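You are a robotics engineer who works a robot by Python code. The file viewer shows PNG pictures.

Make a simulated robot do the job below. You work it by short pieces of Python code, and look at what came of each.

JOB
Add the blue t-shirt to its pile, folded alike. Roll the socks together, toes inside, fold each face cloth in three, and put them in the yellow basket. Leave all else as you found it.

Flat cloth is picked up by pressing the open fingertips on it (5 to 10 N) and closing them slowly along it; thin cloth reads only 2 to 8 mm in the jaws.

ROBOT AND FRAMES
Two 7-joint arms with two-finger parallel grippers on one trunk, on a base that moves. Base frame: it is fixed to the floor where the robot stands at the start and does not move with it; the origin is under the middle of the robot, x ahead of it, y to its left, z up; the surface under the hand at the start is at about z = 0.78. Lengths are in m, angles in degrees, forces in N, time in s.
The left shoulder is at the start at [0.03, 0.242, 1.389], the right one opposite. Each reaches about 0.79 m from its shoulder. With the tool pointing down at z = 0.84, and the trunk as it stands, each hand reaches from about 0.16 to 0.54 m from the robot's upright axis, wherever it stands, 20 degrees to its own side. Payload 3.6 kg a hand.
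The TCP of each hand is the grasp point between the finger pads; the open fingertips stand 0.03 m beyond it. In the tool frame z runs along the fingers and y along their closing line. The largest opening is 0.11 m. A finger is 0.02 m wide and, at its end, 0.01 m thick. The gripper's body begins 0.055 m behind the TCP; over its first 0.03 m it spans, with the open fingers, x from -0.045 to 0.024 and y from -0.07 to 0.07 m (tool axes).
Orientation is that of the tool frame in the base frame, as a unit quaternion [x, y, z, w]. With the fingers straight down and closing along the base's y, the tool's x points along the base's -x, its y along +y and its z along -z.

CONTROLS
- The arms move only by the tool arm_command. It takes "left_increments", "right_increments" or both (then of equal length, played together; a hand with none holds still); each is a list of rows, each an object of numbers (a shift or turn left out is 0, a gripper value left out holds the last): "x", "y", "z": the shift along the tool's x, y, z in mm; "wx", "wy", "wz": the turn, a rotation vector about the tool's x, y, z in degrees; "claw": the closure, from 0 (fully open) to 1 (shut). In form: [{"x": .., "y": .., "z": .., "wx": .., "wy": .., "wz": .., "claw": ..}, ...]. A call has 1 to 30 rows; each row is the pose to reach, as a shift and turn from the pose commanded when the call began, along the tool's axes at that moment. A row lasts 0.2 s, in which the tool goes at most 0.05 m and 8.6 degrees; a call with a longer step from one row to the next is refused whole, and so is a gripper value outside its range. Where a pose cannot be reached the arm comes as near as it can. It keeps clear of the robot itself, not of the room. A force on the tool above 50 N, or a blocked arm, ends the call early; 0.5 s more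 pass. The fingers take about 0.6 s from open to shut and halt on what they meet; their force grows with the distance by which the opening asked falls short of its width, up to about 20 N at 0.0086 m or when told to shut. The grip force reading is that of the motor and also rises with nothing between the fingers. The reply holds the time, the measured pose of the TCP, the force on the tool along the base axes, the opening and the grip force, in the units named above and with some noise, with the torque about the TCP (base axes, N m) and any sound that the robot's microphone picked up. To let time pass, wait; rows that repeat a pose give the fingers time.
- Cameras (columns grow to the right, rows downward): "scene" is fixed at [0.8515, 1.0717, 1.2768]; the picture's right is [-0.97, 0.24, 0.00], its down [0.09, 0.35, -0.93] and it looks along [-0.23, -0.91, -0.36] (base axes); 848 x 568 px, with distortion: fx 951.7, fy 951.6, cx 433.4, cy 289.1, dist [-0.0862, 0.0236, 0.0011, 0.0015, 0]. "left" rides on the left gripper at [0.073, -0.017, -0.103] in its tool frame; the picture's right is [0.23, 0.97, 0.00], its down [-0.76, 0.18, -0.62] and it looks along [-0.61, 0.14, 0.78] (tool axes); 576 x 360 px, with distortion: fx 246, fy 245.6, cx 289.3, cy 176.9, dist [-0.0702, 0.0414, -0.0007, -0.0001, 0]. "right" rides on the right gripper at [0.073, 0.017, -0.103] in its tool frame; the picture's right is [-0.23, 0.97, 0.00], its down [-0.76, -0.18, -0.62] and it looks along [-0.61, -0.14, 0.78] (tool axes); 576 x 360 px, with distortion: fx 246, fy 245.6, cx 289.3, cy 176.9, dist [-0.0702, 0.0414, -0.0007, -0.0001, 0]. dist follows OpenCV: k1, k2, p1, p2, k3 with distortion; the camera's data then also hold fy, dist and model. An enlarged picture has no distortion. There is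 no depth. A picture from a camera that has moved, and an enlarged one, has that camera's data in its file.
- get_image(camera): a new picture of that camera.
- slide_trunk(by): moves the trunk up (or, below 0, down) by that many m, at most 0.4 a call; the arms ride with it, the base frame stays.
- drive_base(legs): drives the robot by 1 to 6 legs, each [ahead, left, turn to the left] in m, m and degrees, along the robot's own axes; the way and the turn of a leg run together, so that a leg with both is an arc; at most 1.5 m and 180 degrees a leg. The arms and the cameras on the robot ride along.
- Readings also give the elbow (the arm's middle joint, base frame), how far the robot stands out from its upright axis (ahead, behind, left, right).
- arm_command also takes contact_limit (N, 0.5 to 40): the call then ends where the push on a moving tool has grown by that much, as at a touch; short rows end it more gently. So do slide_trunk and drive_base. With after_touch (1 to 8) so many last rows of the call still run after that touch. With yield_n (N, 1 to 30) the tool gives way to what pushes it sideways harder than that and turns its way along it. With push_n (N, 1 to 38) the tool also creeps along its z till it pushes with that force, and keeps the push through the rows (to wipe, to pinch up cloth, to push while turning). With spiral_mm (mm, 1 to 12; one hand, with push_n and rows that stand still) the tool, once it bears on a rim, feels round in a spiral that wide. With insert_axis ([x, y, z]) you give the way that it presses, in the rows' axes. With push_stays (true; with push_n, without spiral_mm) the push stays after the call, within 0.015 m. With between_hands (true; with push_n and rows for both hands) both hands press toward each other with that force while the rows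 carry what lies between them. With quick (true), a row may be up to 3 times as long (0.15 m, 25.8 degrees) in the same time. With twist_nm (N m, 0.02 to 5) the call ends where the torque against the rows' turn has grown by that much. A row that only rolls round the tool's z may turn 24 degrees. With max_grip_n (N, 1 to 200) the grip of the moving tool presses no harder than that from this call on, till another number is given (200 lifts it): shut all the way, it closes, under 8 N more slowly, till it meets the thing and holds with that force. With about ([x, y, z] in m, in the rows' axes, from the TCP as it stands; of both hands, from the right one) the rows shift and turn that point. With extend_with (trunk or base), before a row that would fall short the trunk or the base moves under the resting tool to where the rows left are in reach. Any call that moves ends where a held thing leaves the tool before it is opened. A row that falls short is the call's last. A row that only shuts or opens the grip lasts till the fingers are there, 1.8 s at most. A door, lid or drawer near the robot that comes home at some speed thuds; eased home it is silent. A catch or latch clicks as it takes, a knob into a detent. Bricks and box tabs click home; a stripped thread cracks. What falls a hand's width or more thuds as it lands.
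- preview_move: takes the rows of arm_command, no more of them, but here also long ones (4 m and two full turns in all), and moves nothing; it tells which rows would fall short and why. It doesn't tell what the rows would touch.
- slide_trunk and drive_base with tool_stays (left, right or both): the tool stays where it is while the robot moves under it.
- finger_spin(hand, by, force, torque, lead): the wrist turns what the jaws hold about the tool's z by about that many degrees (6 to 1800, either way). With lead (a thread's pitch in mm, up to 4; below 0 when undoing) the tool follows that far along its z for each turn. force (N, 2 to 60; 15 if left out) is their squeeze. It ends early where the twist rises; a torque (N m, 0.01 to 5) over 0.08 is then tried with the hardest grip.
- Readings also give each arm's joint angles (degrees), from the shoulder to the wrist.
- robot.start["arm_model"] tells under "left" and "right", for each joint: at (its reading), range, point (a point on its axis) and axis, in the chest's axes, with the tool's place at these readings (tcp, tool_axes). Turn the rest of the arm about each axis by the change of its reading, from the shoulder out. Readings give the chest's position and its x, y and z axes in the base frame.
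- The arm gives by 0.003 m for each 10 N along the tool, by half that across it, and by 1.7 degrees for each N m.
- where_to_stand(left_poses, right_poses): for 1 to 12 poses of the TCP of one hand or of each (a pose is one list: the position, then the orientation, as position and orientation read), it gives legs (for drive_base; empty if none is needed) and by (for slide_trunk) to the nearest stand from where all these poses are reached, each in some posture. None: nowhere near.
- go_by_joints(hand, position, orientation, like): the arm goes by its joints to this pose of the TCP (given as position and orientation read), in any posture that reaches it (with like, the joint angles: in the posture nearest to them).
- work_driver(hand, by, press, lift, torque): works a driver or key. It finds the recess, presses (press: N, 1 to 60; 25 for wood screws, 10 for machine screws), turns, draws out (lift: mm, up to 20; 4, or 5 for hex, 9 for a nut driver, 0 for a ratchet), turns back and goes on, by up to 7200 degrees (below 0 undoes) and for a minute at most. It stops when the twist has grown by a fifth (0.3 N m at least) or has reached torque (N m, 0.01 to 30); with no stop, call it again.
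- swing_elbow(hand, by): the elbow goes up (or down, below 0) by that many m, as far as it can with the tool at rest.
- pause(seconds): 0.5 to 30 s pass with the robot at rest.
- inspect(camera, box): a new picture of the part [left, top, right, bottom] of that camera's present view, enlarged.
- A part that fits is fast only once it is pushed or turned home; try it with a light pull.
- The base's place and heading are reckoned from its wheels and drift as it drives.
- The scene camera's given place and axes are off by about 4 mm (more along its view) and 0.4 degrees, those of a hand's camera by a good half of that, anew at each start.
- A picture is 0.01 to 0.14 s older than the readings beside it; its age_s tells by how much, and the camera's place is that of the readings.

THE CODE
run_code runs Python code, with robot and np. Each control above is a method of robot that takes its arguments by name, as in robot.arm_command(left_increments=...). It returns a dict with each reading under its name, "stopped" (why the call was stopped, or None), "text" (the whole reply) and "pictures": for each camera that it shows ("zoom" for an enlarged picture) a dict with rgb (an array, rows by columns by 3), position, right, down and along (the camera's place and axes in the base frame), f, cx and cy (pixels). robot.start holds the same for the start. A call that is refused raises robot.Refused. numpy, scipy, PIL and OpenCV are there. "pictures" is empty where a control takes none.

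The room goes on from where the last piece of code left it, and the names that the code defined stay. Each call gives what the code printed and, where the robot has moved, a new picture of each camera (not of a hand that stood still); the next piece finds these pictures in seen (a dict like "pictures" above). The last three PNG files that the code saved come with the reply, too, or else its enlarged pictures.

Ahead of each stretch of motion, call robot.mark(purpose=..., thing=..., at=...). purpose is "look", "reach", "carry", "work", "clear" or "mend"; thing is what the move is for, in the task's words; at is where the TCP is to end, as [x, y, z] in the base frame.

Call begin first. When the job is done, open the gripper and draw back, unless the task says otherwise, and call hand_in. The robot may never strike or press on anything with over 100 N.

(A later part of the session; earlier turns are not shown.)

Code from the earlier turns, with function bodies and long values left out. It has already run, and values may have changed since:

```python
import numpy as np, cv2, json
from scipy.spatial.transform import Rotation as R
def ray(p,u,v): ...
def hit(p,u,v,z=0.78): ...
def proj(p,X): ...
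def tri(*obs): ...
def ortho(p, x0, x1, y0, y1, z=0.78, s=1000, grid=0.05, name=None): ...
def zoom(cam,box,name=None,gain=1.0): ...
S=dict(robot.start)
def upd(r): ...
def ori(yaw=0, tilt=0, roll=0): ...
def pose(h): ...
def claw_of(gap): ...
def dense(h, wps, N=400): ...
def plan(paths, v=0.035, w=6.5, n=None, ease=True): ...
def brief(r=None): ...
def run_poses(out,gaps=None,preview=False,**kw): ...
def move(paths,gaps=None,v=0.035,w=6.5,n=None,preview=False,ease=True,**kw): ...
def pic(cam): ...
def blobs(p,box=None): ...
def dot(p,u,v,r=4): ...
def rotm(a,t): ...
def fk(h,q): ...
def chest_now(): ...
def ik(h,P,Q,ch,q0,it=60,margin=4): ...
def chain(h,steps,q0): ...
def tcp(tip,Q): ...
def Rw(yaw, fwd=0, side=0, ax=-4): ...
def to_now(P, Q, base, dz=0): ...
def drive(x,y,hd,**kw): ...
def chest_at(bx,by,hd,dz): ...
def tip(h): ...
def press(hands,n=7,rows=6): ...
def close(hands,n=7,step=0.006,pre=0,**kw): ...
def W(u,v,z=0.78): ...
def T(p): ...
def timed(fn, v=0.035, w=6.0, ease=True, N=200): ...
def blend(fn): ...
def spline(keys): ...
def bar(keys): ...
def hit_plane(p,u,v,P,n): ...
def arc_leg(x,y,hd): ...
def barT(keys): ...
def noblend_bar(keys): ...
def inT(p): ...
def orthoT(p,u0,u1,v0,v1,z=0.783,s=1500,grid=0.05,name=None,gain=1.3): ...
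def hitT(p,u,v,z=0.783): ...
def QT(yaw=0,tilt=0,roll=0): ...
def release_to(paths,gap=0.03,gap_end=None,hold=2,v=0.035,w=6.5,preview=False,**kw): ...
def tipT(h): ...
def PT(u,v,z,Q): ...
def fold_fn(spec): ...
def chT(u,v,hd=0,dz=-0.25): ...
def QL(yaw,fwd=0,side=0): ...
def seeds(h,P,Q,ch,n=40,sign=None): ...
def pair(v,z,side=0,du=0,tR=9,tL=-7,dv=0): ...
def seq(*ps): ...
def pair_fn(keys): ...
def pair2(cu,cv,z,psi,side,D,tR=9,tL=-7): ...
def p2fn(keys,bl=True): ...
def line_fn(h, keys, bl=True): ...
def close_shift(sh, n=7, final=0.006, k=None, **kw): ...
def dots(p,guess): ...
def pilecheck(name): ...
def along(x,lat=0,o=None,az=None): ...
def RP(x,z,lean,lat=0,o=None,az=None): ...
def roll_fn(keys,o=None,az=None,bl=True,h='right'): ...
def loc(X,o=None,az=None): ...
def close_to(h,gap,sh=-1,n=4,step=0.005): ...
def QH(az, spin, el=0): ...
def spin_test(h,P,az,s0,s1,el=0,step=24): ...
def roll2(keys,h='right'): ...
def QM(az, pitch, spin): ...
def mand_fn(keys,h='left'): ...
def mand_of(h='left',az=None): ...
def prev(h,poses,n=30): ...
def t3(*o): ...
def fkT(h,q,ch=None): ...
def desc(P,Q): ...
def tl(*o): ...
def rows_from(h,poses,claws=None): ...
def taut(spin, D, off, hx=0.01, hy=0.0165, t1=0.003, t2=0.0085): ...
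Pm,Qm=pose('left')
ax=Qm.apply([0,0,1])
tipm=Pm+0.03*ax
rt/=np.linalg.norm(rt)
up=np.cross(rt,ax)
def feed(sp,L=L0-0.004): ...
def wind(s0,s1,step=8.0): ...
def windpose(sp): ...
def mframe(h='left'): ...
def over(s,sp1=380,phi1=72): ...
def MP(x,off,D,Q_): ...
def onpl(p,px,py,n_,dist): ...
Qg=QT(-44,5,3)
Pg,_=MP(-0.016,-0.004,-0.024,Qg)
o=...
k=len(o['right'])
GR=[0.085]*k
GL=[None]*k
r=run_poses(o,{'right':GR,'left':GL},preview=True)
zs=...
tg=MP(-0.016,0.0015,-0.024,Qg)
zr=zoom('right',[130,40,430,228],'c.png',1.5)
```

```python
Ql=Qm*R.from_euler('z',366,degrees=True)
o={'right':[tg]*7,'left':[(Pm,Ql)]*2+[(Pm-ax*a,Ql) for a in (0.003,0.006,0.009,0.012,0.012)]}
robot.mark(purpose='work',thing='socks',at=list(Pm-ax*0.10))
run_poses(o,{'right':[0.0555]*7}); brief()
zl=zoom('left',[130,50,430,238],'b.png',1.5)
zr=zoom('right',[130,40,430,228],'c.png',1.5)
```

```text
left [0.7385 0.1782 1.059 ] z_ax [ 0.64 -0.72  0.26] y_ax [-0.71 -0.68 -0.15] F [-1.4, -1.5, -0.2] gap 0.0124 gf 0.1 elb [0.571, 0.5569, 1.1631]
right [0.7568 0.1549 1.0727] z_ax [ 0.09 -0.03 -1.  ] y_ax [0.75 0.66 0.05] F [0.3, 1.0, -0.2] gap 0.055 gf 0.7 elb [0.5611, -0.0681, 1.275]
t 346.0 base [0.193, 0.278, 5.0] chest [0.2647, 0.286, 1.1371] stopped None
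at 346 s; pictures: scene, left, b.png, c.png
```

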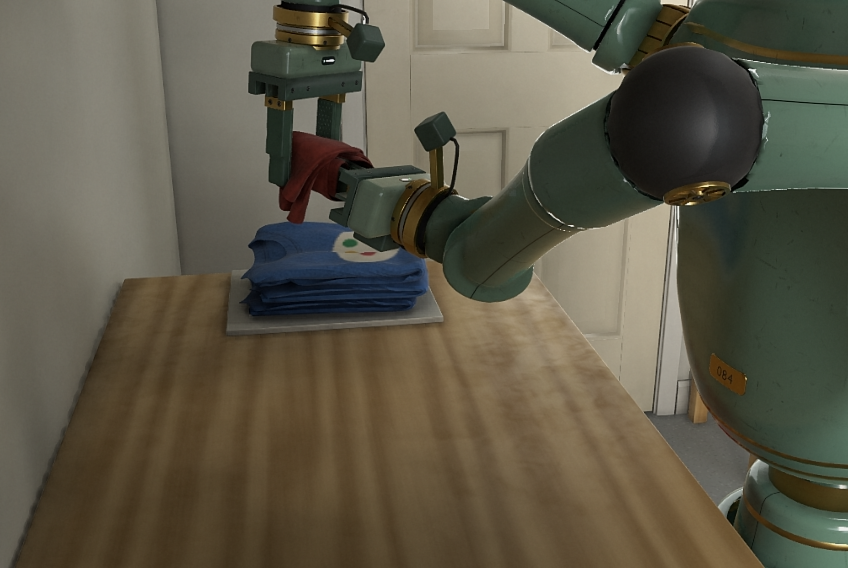

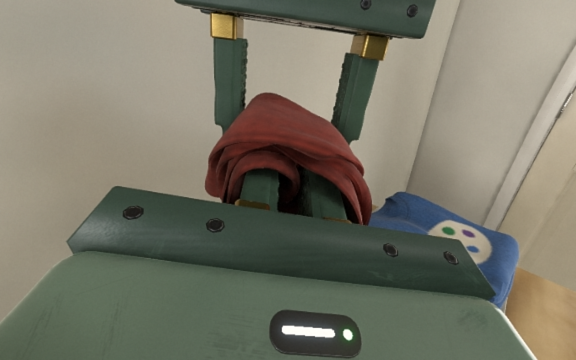

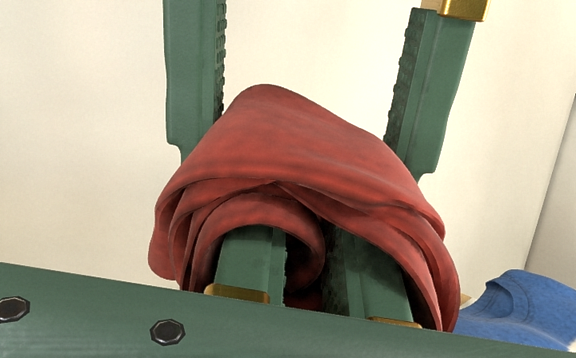

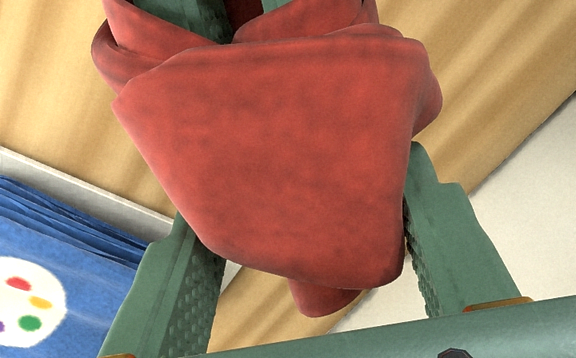

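```python
Pm=Pm-ax*0.012; tipm=Pm+0.03*ax; Ql=Qm*R.from_euler('z',357,degrees=True)
print(mframe()[0]-tipm)
Qs=QT(-44,8,0)
p0,q0=pose('right')
wp=[MP(-0.004,0.0,-0.02,Qg),MP(-0.006,0.002,0.035,Qg),MP(-0.03,0.004,0.055,Qs),MP(-0.063,0.005,0.045,Qs)]
o=plan({'right':wp,'left':[(Pm,Qm*R.from_euler('z',a,degrees=True)) for a in (366,362,359,357)]},v=0.016)
k=len(o['right']); o={h:[pose(h)]+o[h] for h in o}
GR=[0.075]+[0.075 if i<k*0.55 else 0.075+(0.046-0.075)*min(1,(i-k*0.55+1)/(k*0.35)) for i in range(k)]
r=run_poses(o,{'right':GR},preview=True)
print(prev('right',o['right']+[MP(-0.072,0.005,-0.014,Qs)]))
if 'every row' in r['text']:
    robot.mark(purpose='reach',thing='socks',at=list(wp[-1][0]))
    run_poses(o,{'right':GR}); brief()
    zs=zoom('scene',[200,40,530,261],'a.png',1.5)
    zl=zoom('left',[130,30,460,238],'b.png',1.5)
    zr=zoom('right',[130,20,430,208],'c.png',1.5)
```

```text
[-0.0008 -0.0002 -0.0004]
11 rows; every row is in reach
every row is in reach
left [0.74   0.179  1.0596] z_ax [ 0.64 -0.73  0.25] y_ax [-0.75 -0.66  0.  ] F [-0.4, -0.3, -0.3] gap 0.0138 gf 0.0 elb [0.5711, 0.5651, 1.154]
right [0.7036 0.2107 1.1244] z_ax [ 0.1  -0.11 -0.99] y_ax [ 0.75  0.66 -0.  ] F [-0.2, -0.6, 0.1] gap 0.0462 gf 0.1 elb [0.5439, -0.0209, 1.3269]
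t 348.9 base [0.193, 0.278, 5.0] chest [0.2646, 0.286, 1.1371] stopped None
at 349 s; pictures: scene, right, left, a.png, b.png, c.png
```

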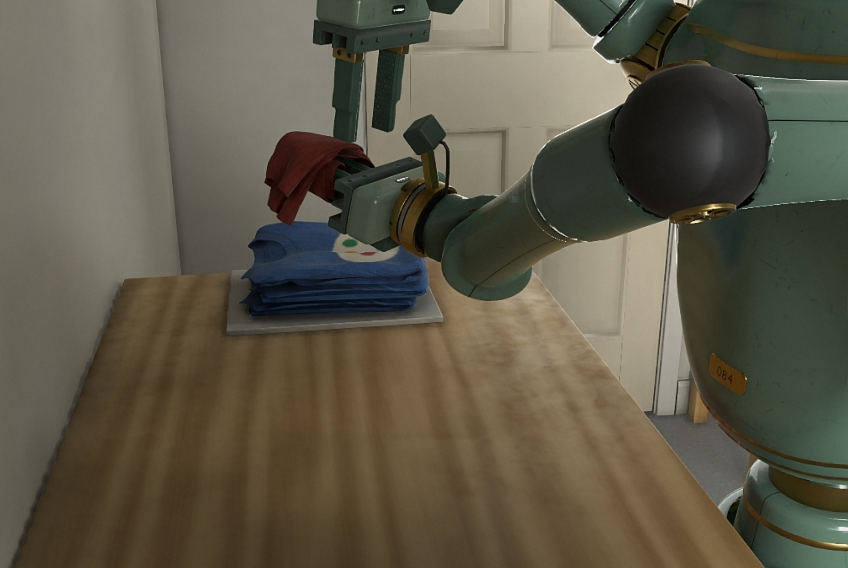

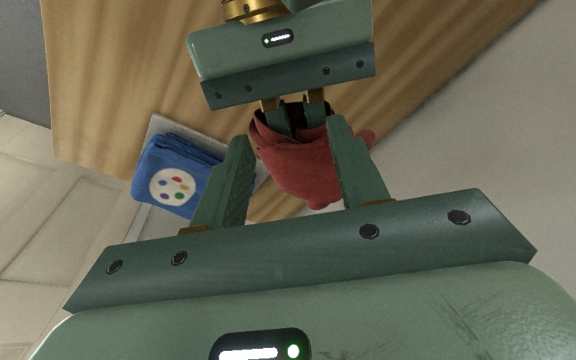

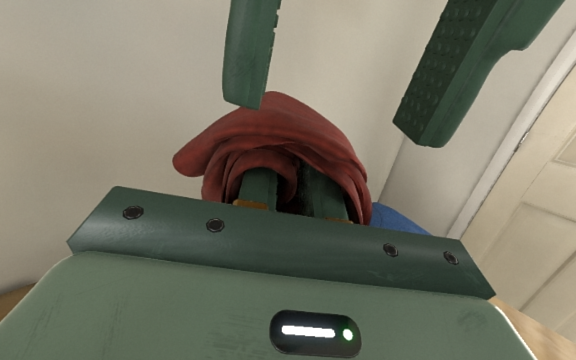

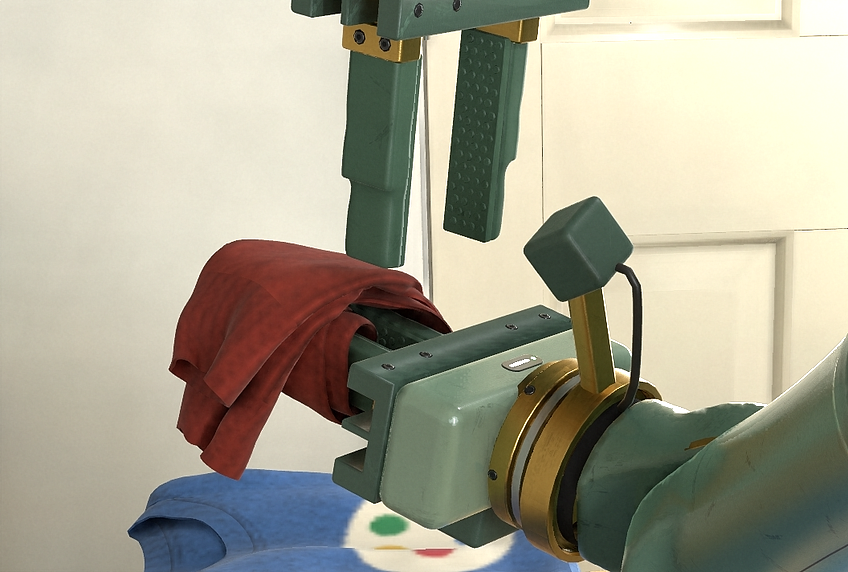

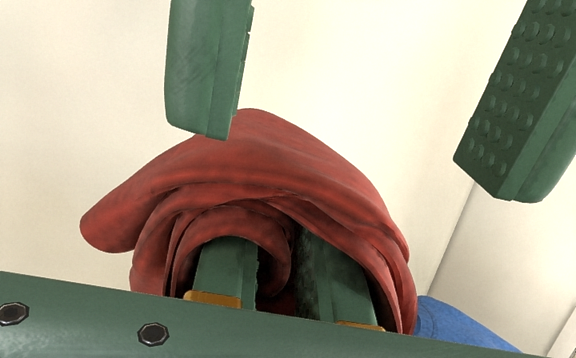

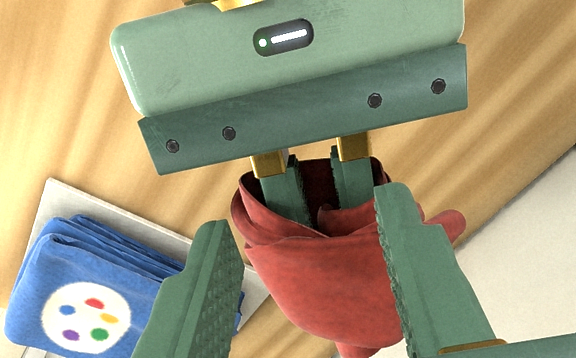

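```python
from scipy.optimize import least_squares
Pr,Qr=pose('right'); g=S['right_finger_gap']
obs=[((0.01,+g/2,0.03),(227,140)),((0.01,-g/2,0.03),(496,198)),((-0.01,-g/2,0.03),(453,159))]
def res(dl): return np.concatenate([proj(zl,Pr+dl+Qr.apply(a))[0]-b for a,b in obs])
s_=least_squares(res,np.zeros(3)); print('right hand as seen by left cam: offset',np.round([s_.x@ax,s_.x@rt,s_.x@up],4),s_.fun.round(1))
rel=tip('right')-tipm; print('told',np.round([rel@ax,rel@rt,rel@up],4))
# left's own fingers in its camera
Pl,Ql_=pose('left'); gl=S['left_finger_gap']
for nm,px,py in [('goldL out',184,297),('goldL in',241,303),('goldR in',338,322),('goldR out',385,328)]: print(nm,onpl(zl,px,py,up,0.0105))
print('right cam')
for nm,px,py,D in [('gold R-side outer front',260,178,0.0105),('gold R-side inner front',284,173,0.0105),('gold L-side inner front',343,163,0.0105),('gold L-side outer front',369,158,0.0105),('palm top front a',158,176,0.024),('palm top front b',467,108,0.024),('wrap R near edge',240,178,0.0),('wrap R near edge top',262,212,0.012),('wrap L near edge',383,165,0.0),('wrap L top',350,206,0.014),('bottom edge',315,160,-0.02),('outer wrap near edge',330,236,0.028)]:
    print(nm,onpl(zr,px,py,up,D))
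obs=[((0.01,+g/2,0.03),(376,186)),((0.01,-g/2,0.03),(224,220))]
for a,b in obs: print(proj(zr,Pr+Qr.apply(a))[0].round(0),b)
```

```text
right hand as seen by left cam: offset [ 0.0019 -0.0027 -0.0007] [ 0.3 -0.1  0.7  0.7 -1.2 -0.8]
told [-0.0632  0.0053  0.0452]
goldL out [-0.072 -0.024  0.011]
goldL in [-0.071 -0.012  0.01 ]
goldR in [-0.072  0.009  0.01 ]
goldR out [-0.071  0.02   0.011]
right cam
gold R-side outer front [-0.073  0.022  0.011]
gold R-side inner front [-0.073  0.013  0.011]
gold L-side inner front [-0.072 -0.01   0.01 ]
gold L-side outer front [-0.071 -0.02   0.01 ]
palm top front a [-0.086  0.055  0.024]
palm top front b [-0.084 -0.053  0.024]
wrap R near edge [-0.072  0.032  0.   ]
wrap R near edge top [-0.06   0.025  0.012]
wrap L near edge [-0.064 -0.026  0.   ]
wrap L top [-0.056 -0.01   0.014]
bottom edge [-0.067  0.002 -0.02 ]
outer wrap near edge [-0.051 -0.001  0.028]
[372. 186.] (376, 186)
[229. 216.] (224, 220)
at 349 s; pictures: none, as the robot has not moved
```

```python
Qs=QT(-44,11,0)
wp=[MP(-0.0725,0.0012,0.026,Qs),MP(-0.0735,0.0012,0.0,Qs)]
o=plan({'right':wp},v=0.012); k=len(o['right']); o['left']=[(Pm,Ql)]*k
GR=list(np.interp(range(k),[0,k-2],[0.046,0.0425])); GL=[0.0105]*k
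r=run_poses(o,{'right':GR,'left':GL},preview=True)
if 'every row' in r['text']:
    robot.mark(purpose='work',thing='socks',at=list(wp[-1][0]))
    r=run_poses(o,{'right':GR,'left':GL},contact_limit=6); brief()
    zs=zoom('scene',[200,40,530,261],'a.png',1.5)
    zl=zoom('left',[130,60,460,268],'b.png',1.5)
    zr=zoom('right',[170,60,410,210],'c.png',1.5)
```

```text
7 rows; every row is in reach
left [0.7393 0.1785 1.0595] z_ax [ 0.64 -0.73  0.25] y_ax [-0.75 -0.66  0.  ] F [0.1, 0.5, -0.2] gap 0.0103 gf 0.1 elb [0.5711, 0.5651, 1.154]
right [0.7063 0.2129 1.078 ] z_ax [ 0.12 -0.14 -0.98] y_ax [ 0.75  0.66 -0.  ] F [-1.1, -1.0, -0.3] gap 0.0405 gf 0.8 elb [0.5571, -0.0181, 1.3098]
t 351.7 base [0.193, 0.278, 5.0] chest [0.2646, 0.286, 1.1371] stopped None
at 352 s; pictures: scene, right, left, a.png, b.png, c.png
```

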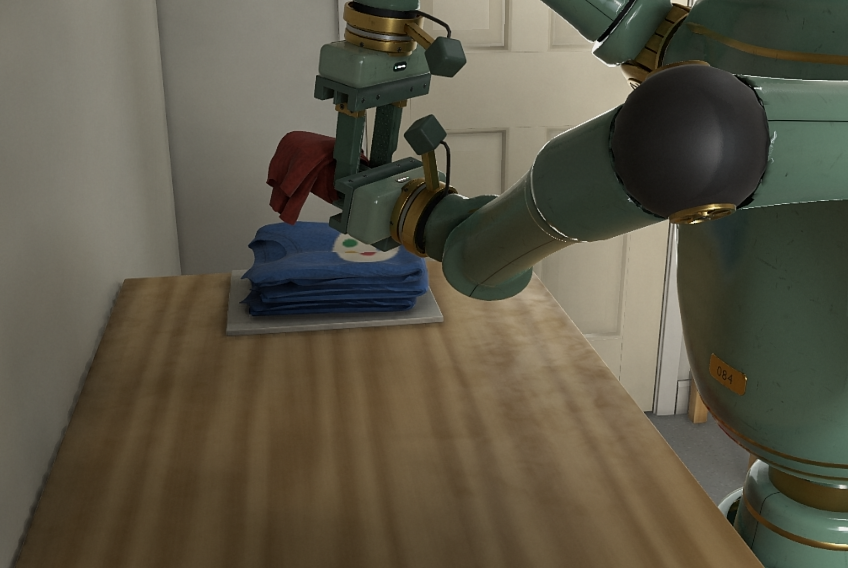

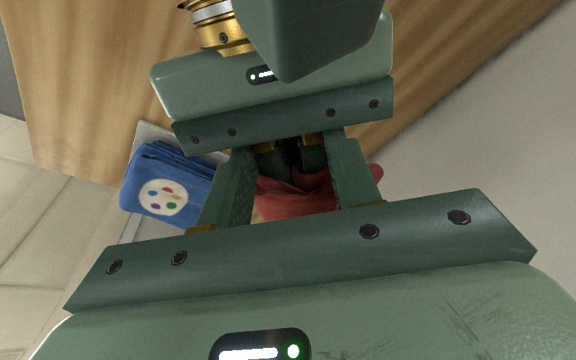

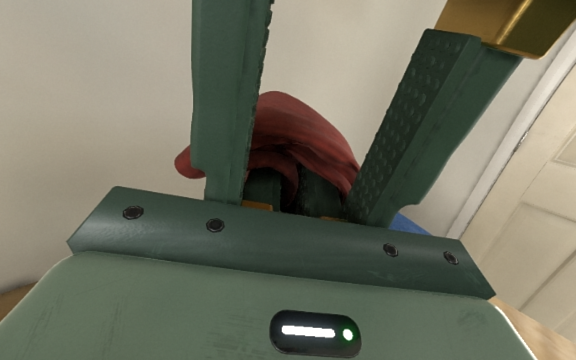

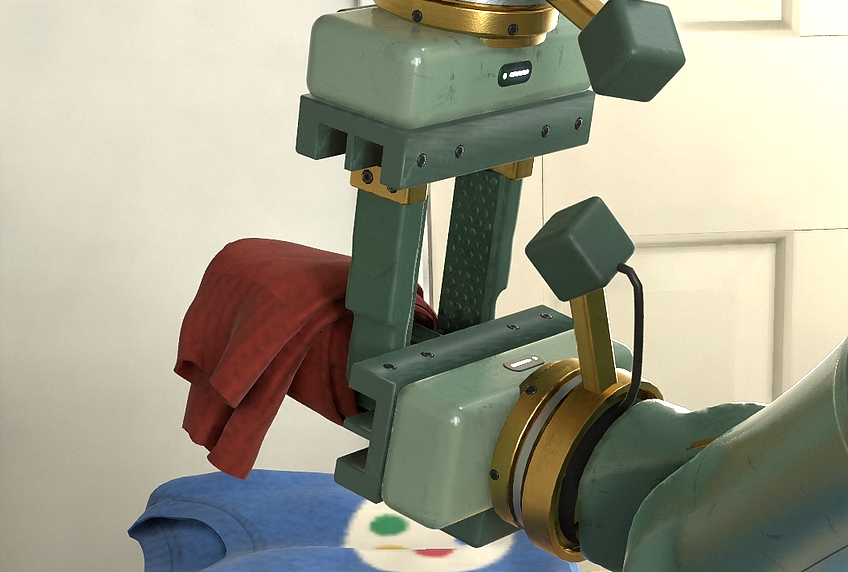

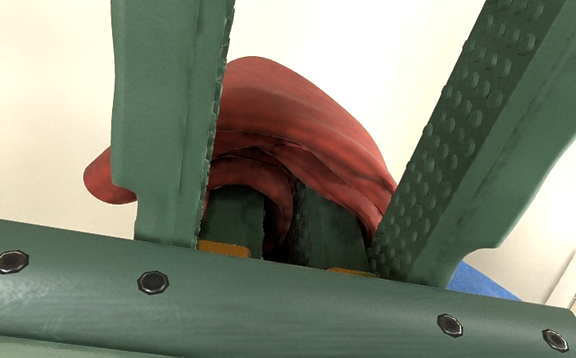

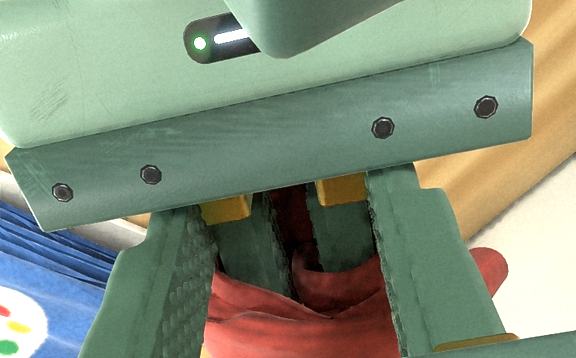

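```python
A=[0.002,0.006,0.010,0.014,0.018,0.021,0.022]
o={'left':[(Pm-ax*a,Ql) for a in A],'right':[MP(-0.0735,0.0017,-0.016*min(1,max(0,(a-0.004)/0.012)),Qs) for a in A]}
r=run_poses(o,contact_limit=10); brief()
zs=zoom('scene',[200,40,530,261],'a.png',1.5)
zl=zoom('left',[130,60,460,268],'b.png',1.5)
zr=zoom('right',[170,60,410,210],'c.png',1.5)
```

```text
left [0.7261 0.1928 1.0532] z_ax [ 0.65 -0.72  0.25] y_ax [-0.74 -0.67  0.01] F [5.2, -3.9, -2.9] gap 0.0093 gf 0.0 elb [0.5692, 0.58, 1.1469]
right [0.7078 0.2121 1.0638] z_ax [ 0.12 -0.14 -0.98] y_ax [ 0.75  0.66 -0.  ] F [-5.9, 3.7, 2.5] gap 0.0421 gf 2.7 elb [0.5611, -0.018, 1.3039]
t 353.7 base [0.193, 0.278, 5.0] chest [0.2646, 0.286, 1.1371] stopped None
at 354 s; pictures: scene, right, left, a.png, b.png, c.png
```

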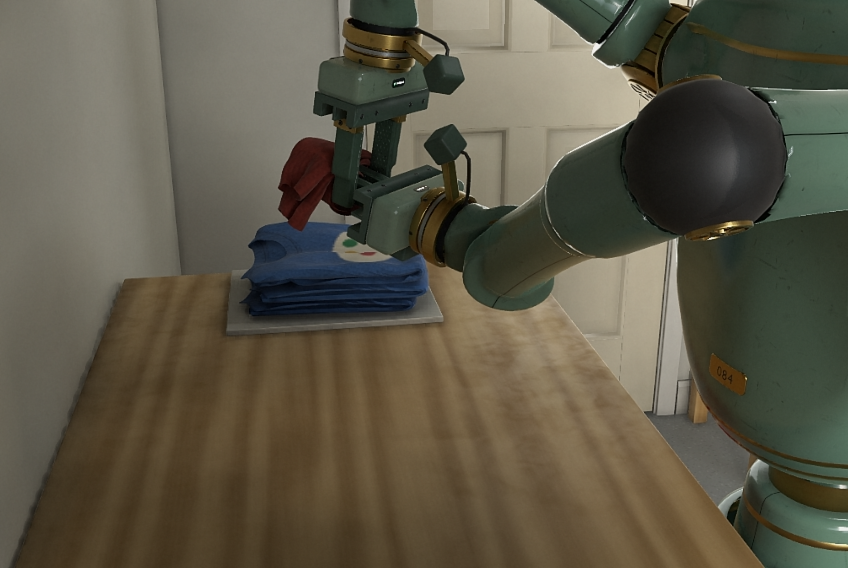

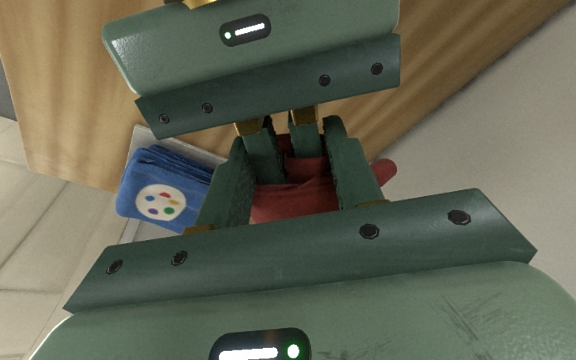

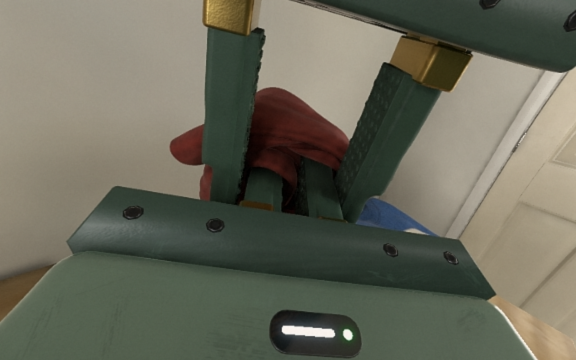

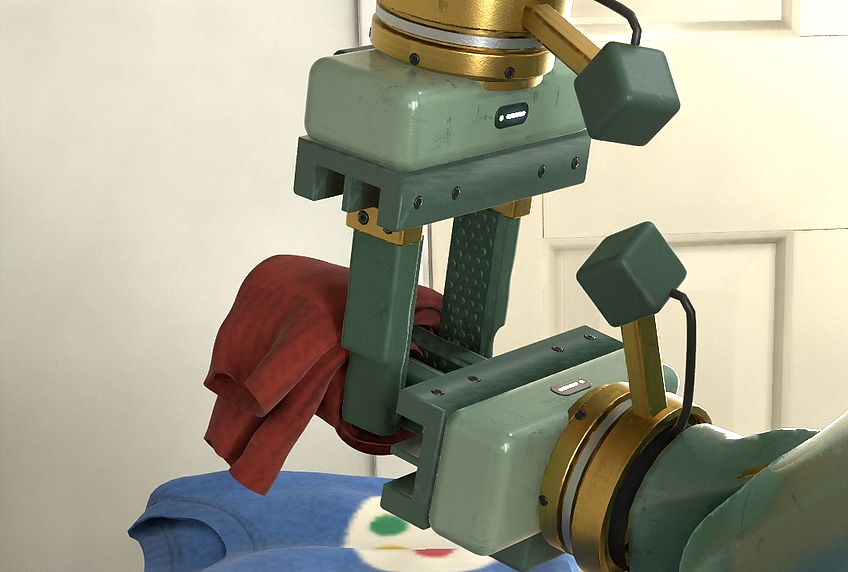

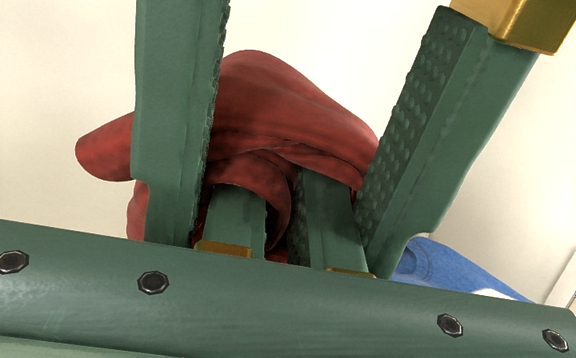

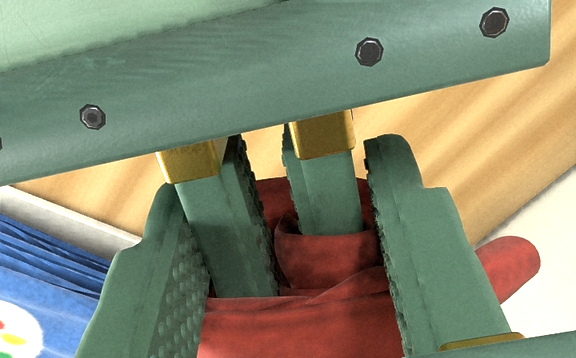

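```python
A=[0.020,0.018,0.013,0.008,0.004,0.002,0.002]
o={'left':[(Pm-ax*a,Ql) for a in A],'right':[MP(-0.0735,0.001,-0.016,Qs) for a in A]}
robot.mark(purpose='mend',thing='socks',at=list(Pm))
r=run_poses(o,{'right':[0.047]*len(A)}); brief()
zs=zoom('scene',[200,40,530,261],'a.png',1.5)
zl=zoom('left',[130,60,460,268],'b.png',1.5)
zr=zoom('right',[170,80,410,230],'c.png',1.5)
```

```text
left [0.7369 0.1812 1.0598] z_ax [ 0.64 -0.73  0.26] y_ax [-0.75 -0.66  0.  ] F [-0.9, -0.3, -0.5] gap 0.0106 gf 0.1 elb [0.5701, 0.5669, 1.153]
right [0.7116 0.2085 1.0613] z_ax [ 0.13 -0.14 -0.98] y_ax [0.74 0.67 0.  ] F [-0.4, -0.2, 0.0] gap 0.0471 gf 0.2 elb [0.5618, -0.021, 1.3022]
t 355.3 base [0.193, 0.278, 5.0] chest [0.2644, 0.286, 1.1376] stopped None
at 356 s; pictures: scene, right, left, a.png, b.png, c.png
```

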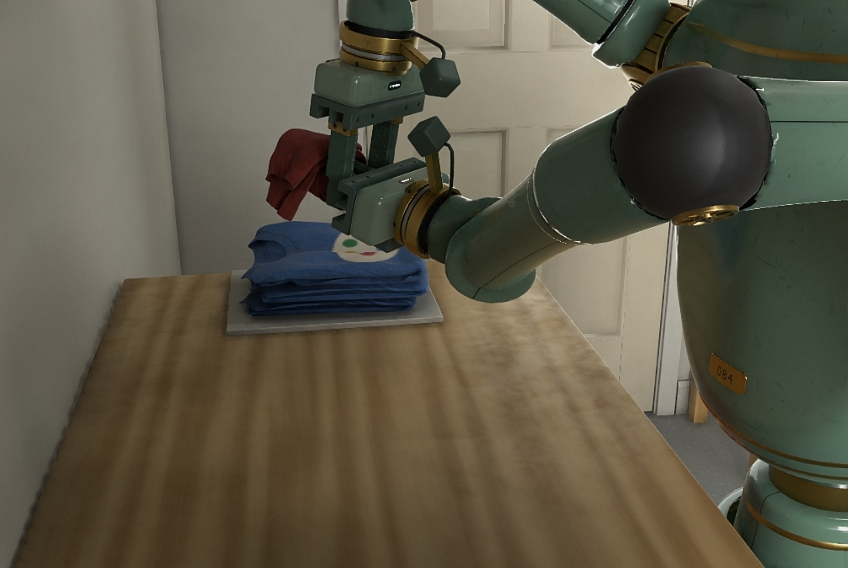

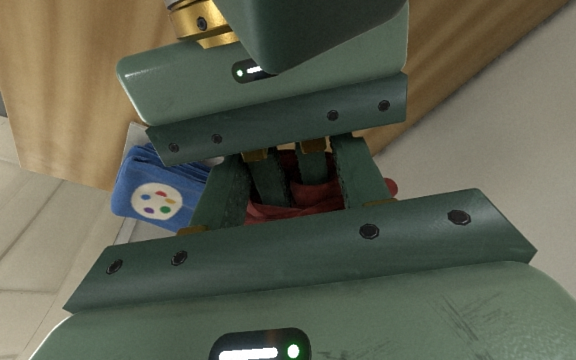

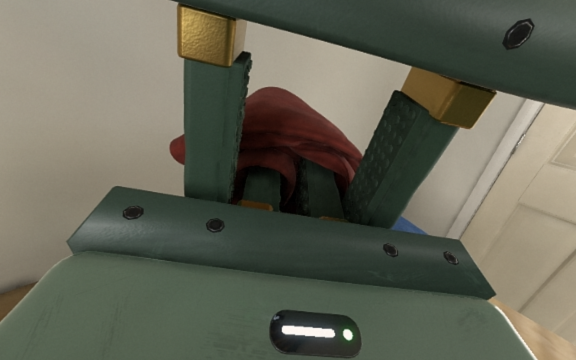

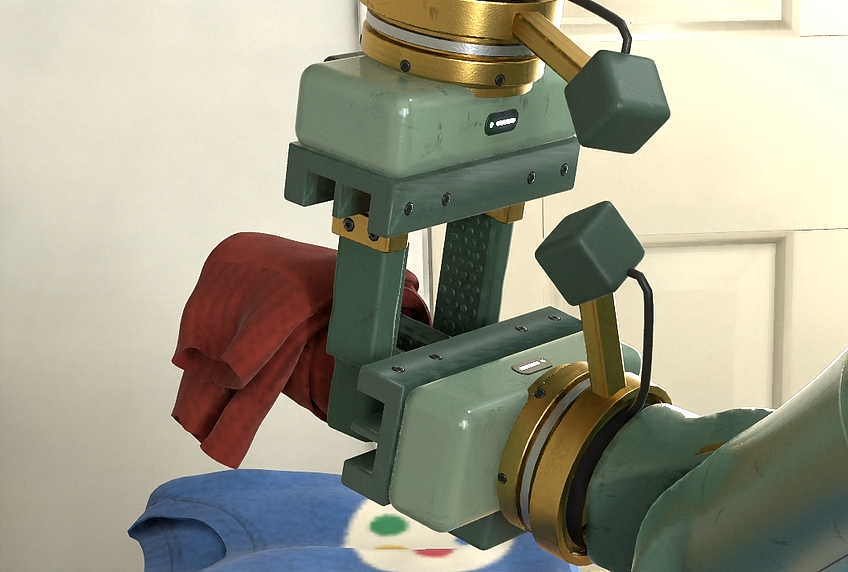

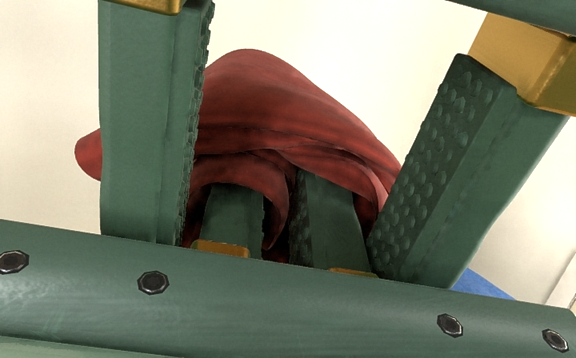

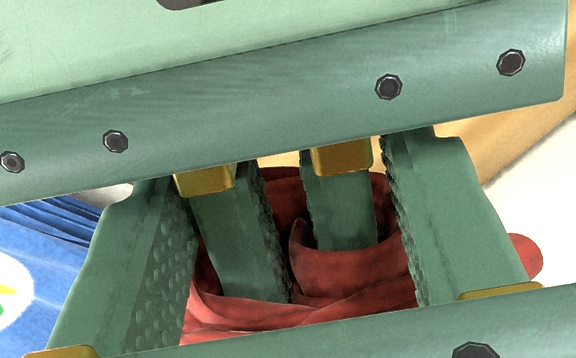

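```python
Pm=Pm-ax*0.002; tipm=Pm+0.03*ax
Qs=QT(-44,13,0)
wp=[MP(-0.072,0.001,0.012,Qs),MP(-0.072,0.004,0.024,Qs),MP(-0.072,0.0165,0.022,Qs)]
o=plan({'right':wp},v=0.014); k=len(o['right']); o['right']+=[o['right'][-1]]*2; k+=2; o['left']=[(Pm,Ql)]*k
GR=[0.047]*(k-5)+[0.04,0.03,0.021,0.021,0.021]; GL=[None]*(k-4)+[0.017]*4
robot.mark(purpose='mend',thing='socks',at=list(wp[-1][0]))
r=run_poses(o,{'right':GR,'left':GL}); brief()
zl=zoom('left',[130,60,460,268],'b.png',1.8)
zr=zoom('right',[170,80,410,230],'c.png',1.8)
zs=zoom('scene',[200,40,530,261],'a.png',1.5)
```

```text
left [0.7381 0.1799 1.0584] z_ax [ 0.64 -0.72  0.25] y_ax [-0.75 -0.66  0.  ] F [-0.6, -0.4, -0.3] gap 0.0163 gf 0.0 elb [0.5711, 0.5658, 1.1529]
right [0.6905 0.2091 1.0987] z_ax [ 0.15 -0.17 -0.97] y_ax [ 0.75  0.66 -0.  ] F [-0.1, 0.1, 0.0] gap 0.0213 gf 0.0 elb [0.543, -0.0191, 1.329]
t 357.4 base [0.193, 0.278, 5.0] chest [0.2645, 0.286, 1.1376] stopped None
at 358 s; pictures: scene, right, left, b.png, c.png, a.png
```

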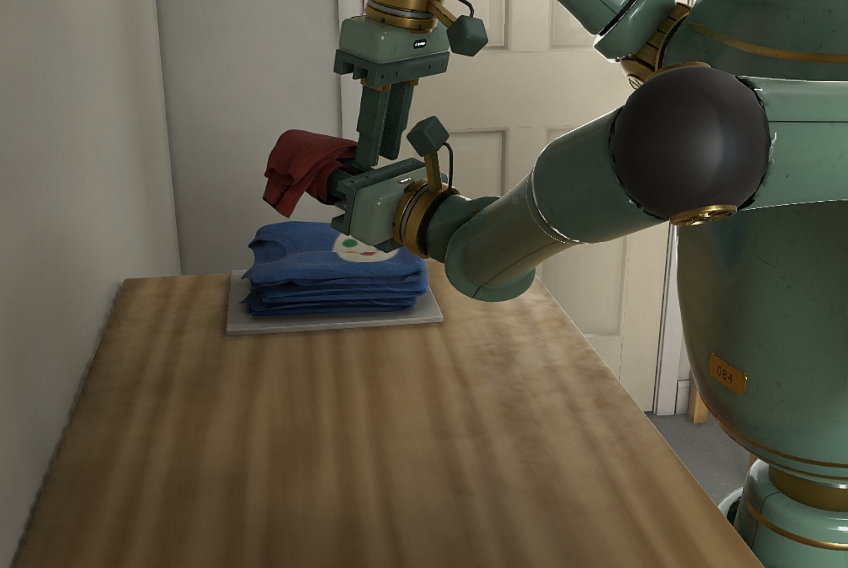

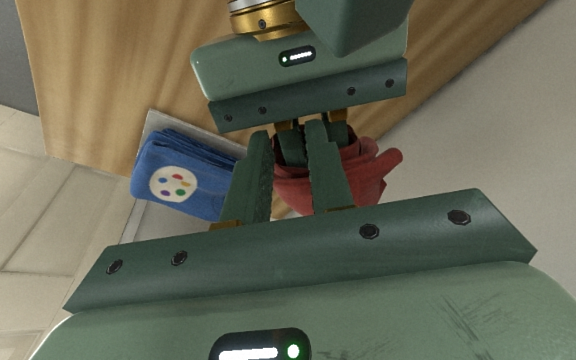

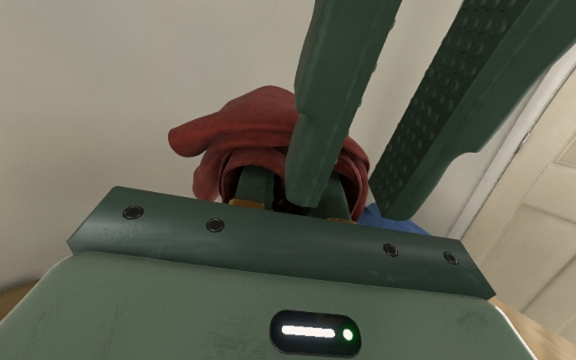

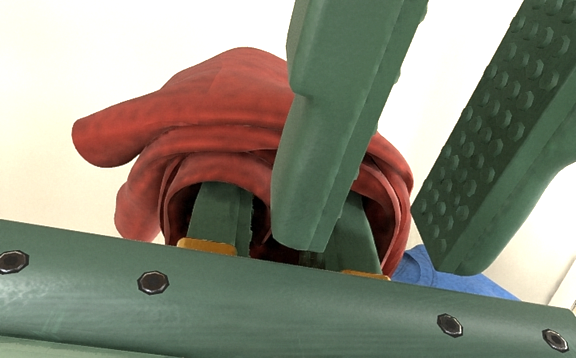

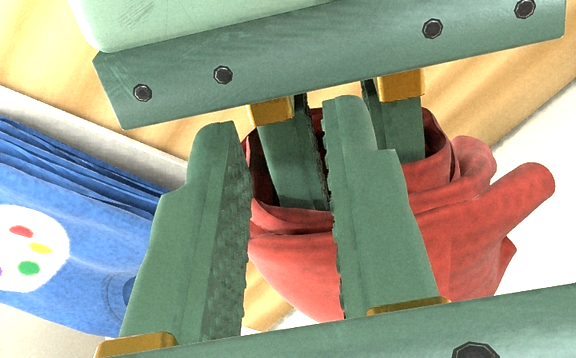

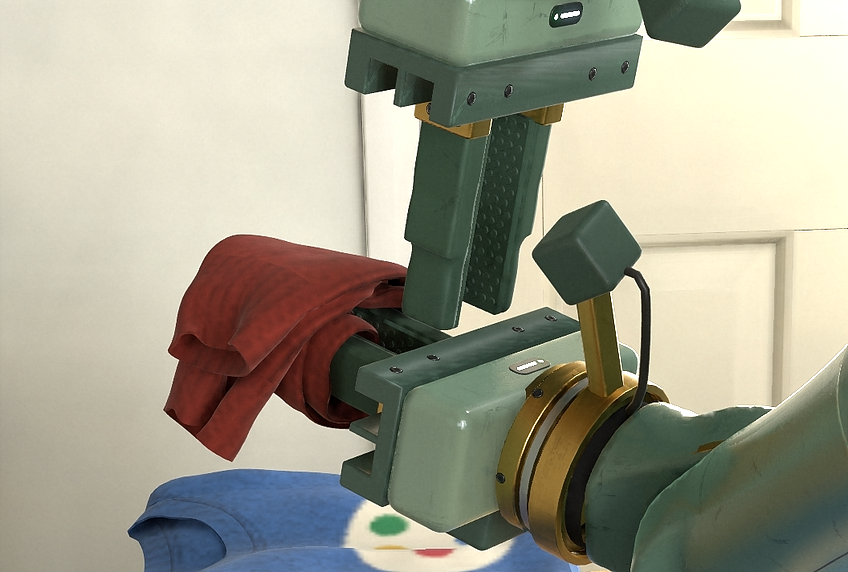

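```python
Pr,Qr=pose('right'); g=S['right_finger_gap']
obs=[((0.01,+g/2,0.03),(323,252)),((0.01,-g/2,0.03),(438,268)),((-0.01,-g/2,0.03),(411,207))]
s_=least_squares(lambda dl:np.concatenate([proj(zl,Pr+dl+Qr.apply(a))[0]-b for a,b in obs]),np.zeros(3)); print('offset',np.round([s_.x@ax,s_.x@rt,s_.x@up],4),s_.fun.round(1))
rel=tip('right')-tipm; print('told',np.round([rel@ax,rel@rt,rel@up],4), 'left',(mframe()[0]-tipm)@np.array([ax,rt,up]).T)
for nm,px,py in [('goldL out',177,245),('goldL in',236,252),('padL',252,200),('goldR in',342,271),('goldR out',390,278),('inner wrap top',225,182)]: print(nm,onpl(zl,px,py,up,0.0105))
for nm,px,py,D in [('gold R outer',254,127,0.0105),('gold R inner',292,119,0.0105),('gold L inner',383,101,0.0105),('gold L outer',425,95,0.0105),('padR',305,95,0.0105),('padL',362,84,0.0105),('blade in',322,102,0.022),('blade out',364,97,0.022),('other in',234,123,0.022)]:
    print(nm,onpl(zr,px,py,up,D))
```

```text
offset [ 0.001  -0.0035  0.0017] [ 1.9 -0.5 -0.4  3.  -1.8 -3. ]
told [-0.0725  0.0162  0.022 ] left [-0.0001 -0.0002 -0.0006]
goldL out [-0.073 -0.024  0.01 ]
goldL in [-0.072 -0.012  0.011]
padL [-0.054 -0.01   0.01 ]
goldR in [-0.072  0.011  0.011]
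goldR out [-0.072  0.022  0.01 ]
inner wrap top [-0.049 -0.017  0.011]
gold R outer [-0.074  0.026  0.011]
gold R inner [-0.074  0.015  0.011]
gold L inner [-0.073 -0.01   0.011]
gold L outer [-0.072 -0.021  0.01 ]
padR [-0.08  0.01  0.01]
padL [-0.079 -0.005  0.011]
blade in [-0.082  0.005  0.022]
blade out [-0.081 -0.005  0.022]
other in [-0.081  0.028  0.022]
at 358 s; pictures: none, as the robot has not moved
```

```python
wp=[MP(-0.0725,0.0187,0.016,Qs),MP(-0.0725,0.0187,-0.012,Qs)]
o=plan({'right':wp},v=0.012); k=len(o['right']); o['left']=[(Pm,Ql)]*k
robot.mark(purpose='work',thing='socks',at=list(wp[-1][0]))
r=run_poses(o,contact_limit=5); brief()
if not r['stopped']:
    A=[0,0,0,0.002,0.006,0.010,0.014,0.018,0.021,0.022]
    o={'left':[(Pm-ax*a,Ql) for a in A],'right':[MP(-0.0725,0.0172,-0.012,Qs) for a in A]}
    r=run_poses(o,{'left':[0.0125]*len(A),'right':[0.018]*len(A)},contact_limit=6); brief()
zl=zoom('left',[130,60,460,268],'b.png',1.8)
zr=zoom('right',[170,80,410,230],'c.png',1.8)
zs=zoom('scene',[200,40,530,261],'a.png',1.5)
```

```text
left [0.7373 0.1793 1.0589] z_ax [ 0.64 -0.72  0.25] y_ax [-0.75 -0.66  0.  ] F [-0.5, -0.4, -0.5] gap 0.0163 gf 0.1 elb [0.571, 0.565, 1.153]
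right [0.6941 0.2005 1.066 ] z_ax [ 0.15 -0.17 -0.97] y_ax [ 0.75  0.66 -0.  ] F [-0.4, -0.1, 0.0] gap 0.0213 gf 0.1 elb [0.552, -0.0269, 1.3139]
t 359.5 base [0.193, 0.278, 5.0] chest [0.2645, 0.286, 1.1376] stopped None
STOPPED stopped in row 8 (left hand): the force on the tool changed by as much as was asked (hand on the other arm); the commanded pose now lies on the row's line, as far along as the tool got
left [0.7329 0.1861 1.0576] z_ax [ 0.64 -0.72  0.26] y_ax [-0.75 -0.67  0.  ] F [-1.1, -0.3, -0.8] gap 0.0124 gf 0.1 elb [0.57, 0.572, 1.1501]
right [0.6952 0.2022 1.0654] z_ax [ 0.15 -0.17 -0.97] y_ax [0.75 0.66 0.  ] F [0.7, -0.3, 0.4] gap 0.0178 gf 0.1 elb [0.553, -0.0251, 1.3131]
t 361.6 base [0.193, 0.278, 5.0] chest [0.2644, 0.286, 1.1376] stopped stopped in row 8 (left hand): the force on the tool changed by as much as was asked (hand on the other arm); the commanded pose now lies on the row's line, as far along as the tool got
at 362 s; pictures: scene, right, left, b.png, c.png, a.png
```

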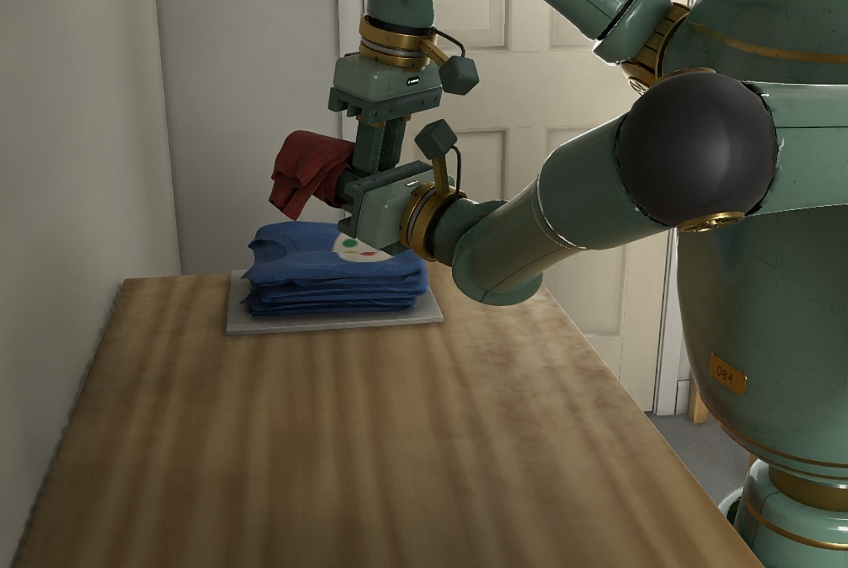

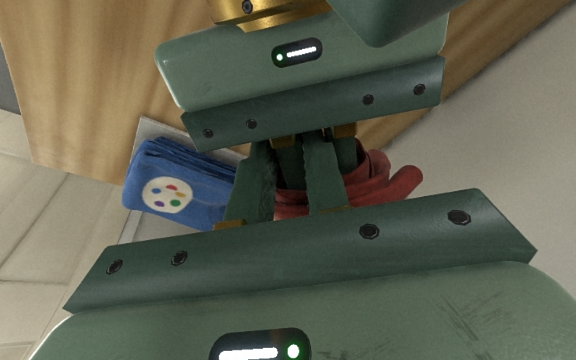

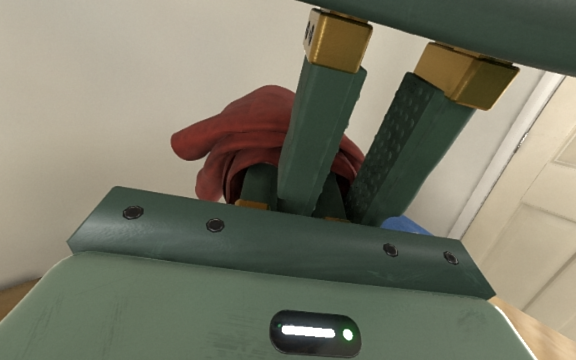

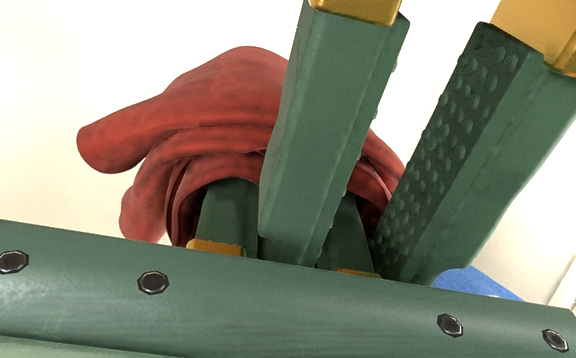

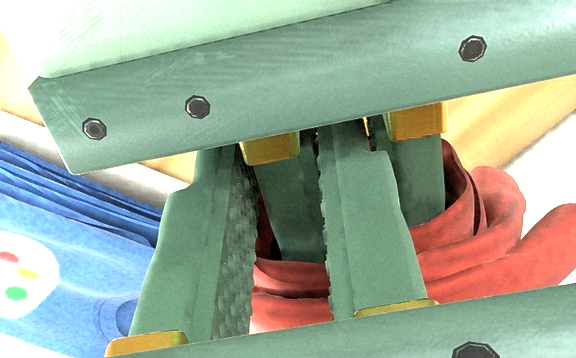

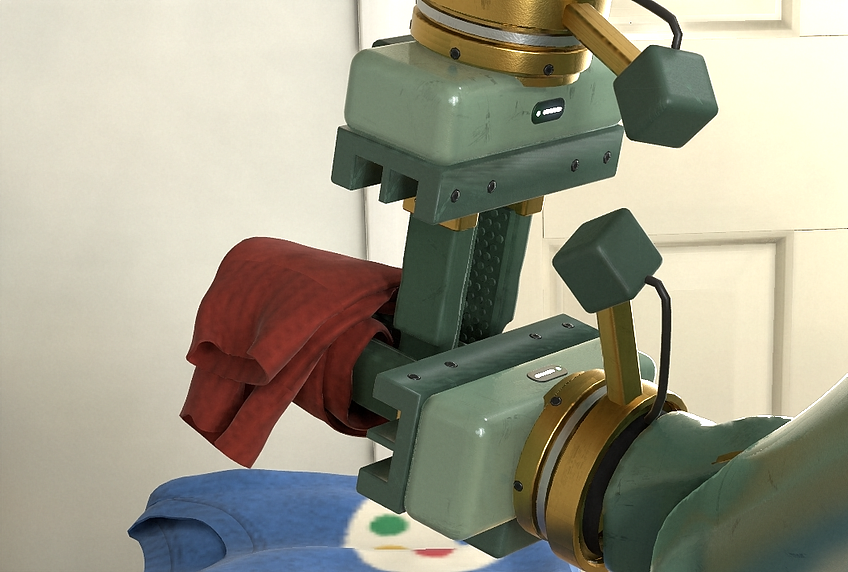

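```python
a0=-(pose('left')[0]-Pm)@ax; print(a0)
A=[a0,a0,a0]+list(np.arange(a0+0.002,0.0281,0.003))
o={'left':[(Pm-ax*a,Ql) for a in A],'right':[MP(-0.0725,0.0185,-0.010,Qs) for a in A]}
r=run_poses(o,{'left':[0.0165]*len(A),'right':[0.021]*len(A)},contact_limit=6); brief()
print(-(pose('left')[0]-Pm)@ax)
zl=zoom('left',[130,60,460,268],'b.png',1.8)
zr=zoom('right',[170,80,410,230],'c.png',1.6)
zs=zoom('scene',[200,40,530,261],'a.png',1.5)
```

```text
0.008160889043486526
left [0.7222 0.1976 1.0522] z_ax [ 0.64 -0.73  0.25] y_ax [-0.75 -0.66  0.01] F [0.3, -0.7, -0.1] gap 0.0163 gf 0.1 elb [0.5682, 0.585, 1.1481]
right [0.6935 0.2022 1.0676] z_ax [ 0.15 -0.17 -0.97] y_ax [ 0.75  0.66 -0.  ] F [-0.8, 0.2, 0.0] gap 0.0208 gf 0.1 elb [0.552, -0.0259, 1.3152]
t 363.9 base [0.193, 0.278, 5.0] chest [0.2644, 0.2861, 1.1376] stopped None
0.024720769936608246
at 364 s; pictures: scene, right, left, b.png, c.png, a.png
```

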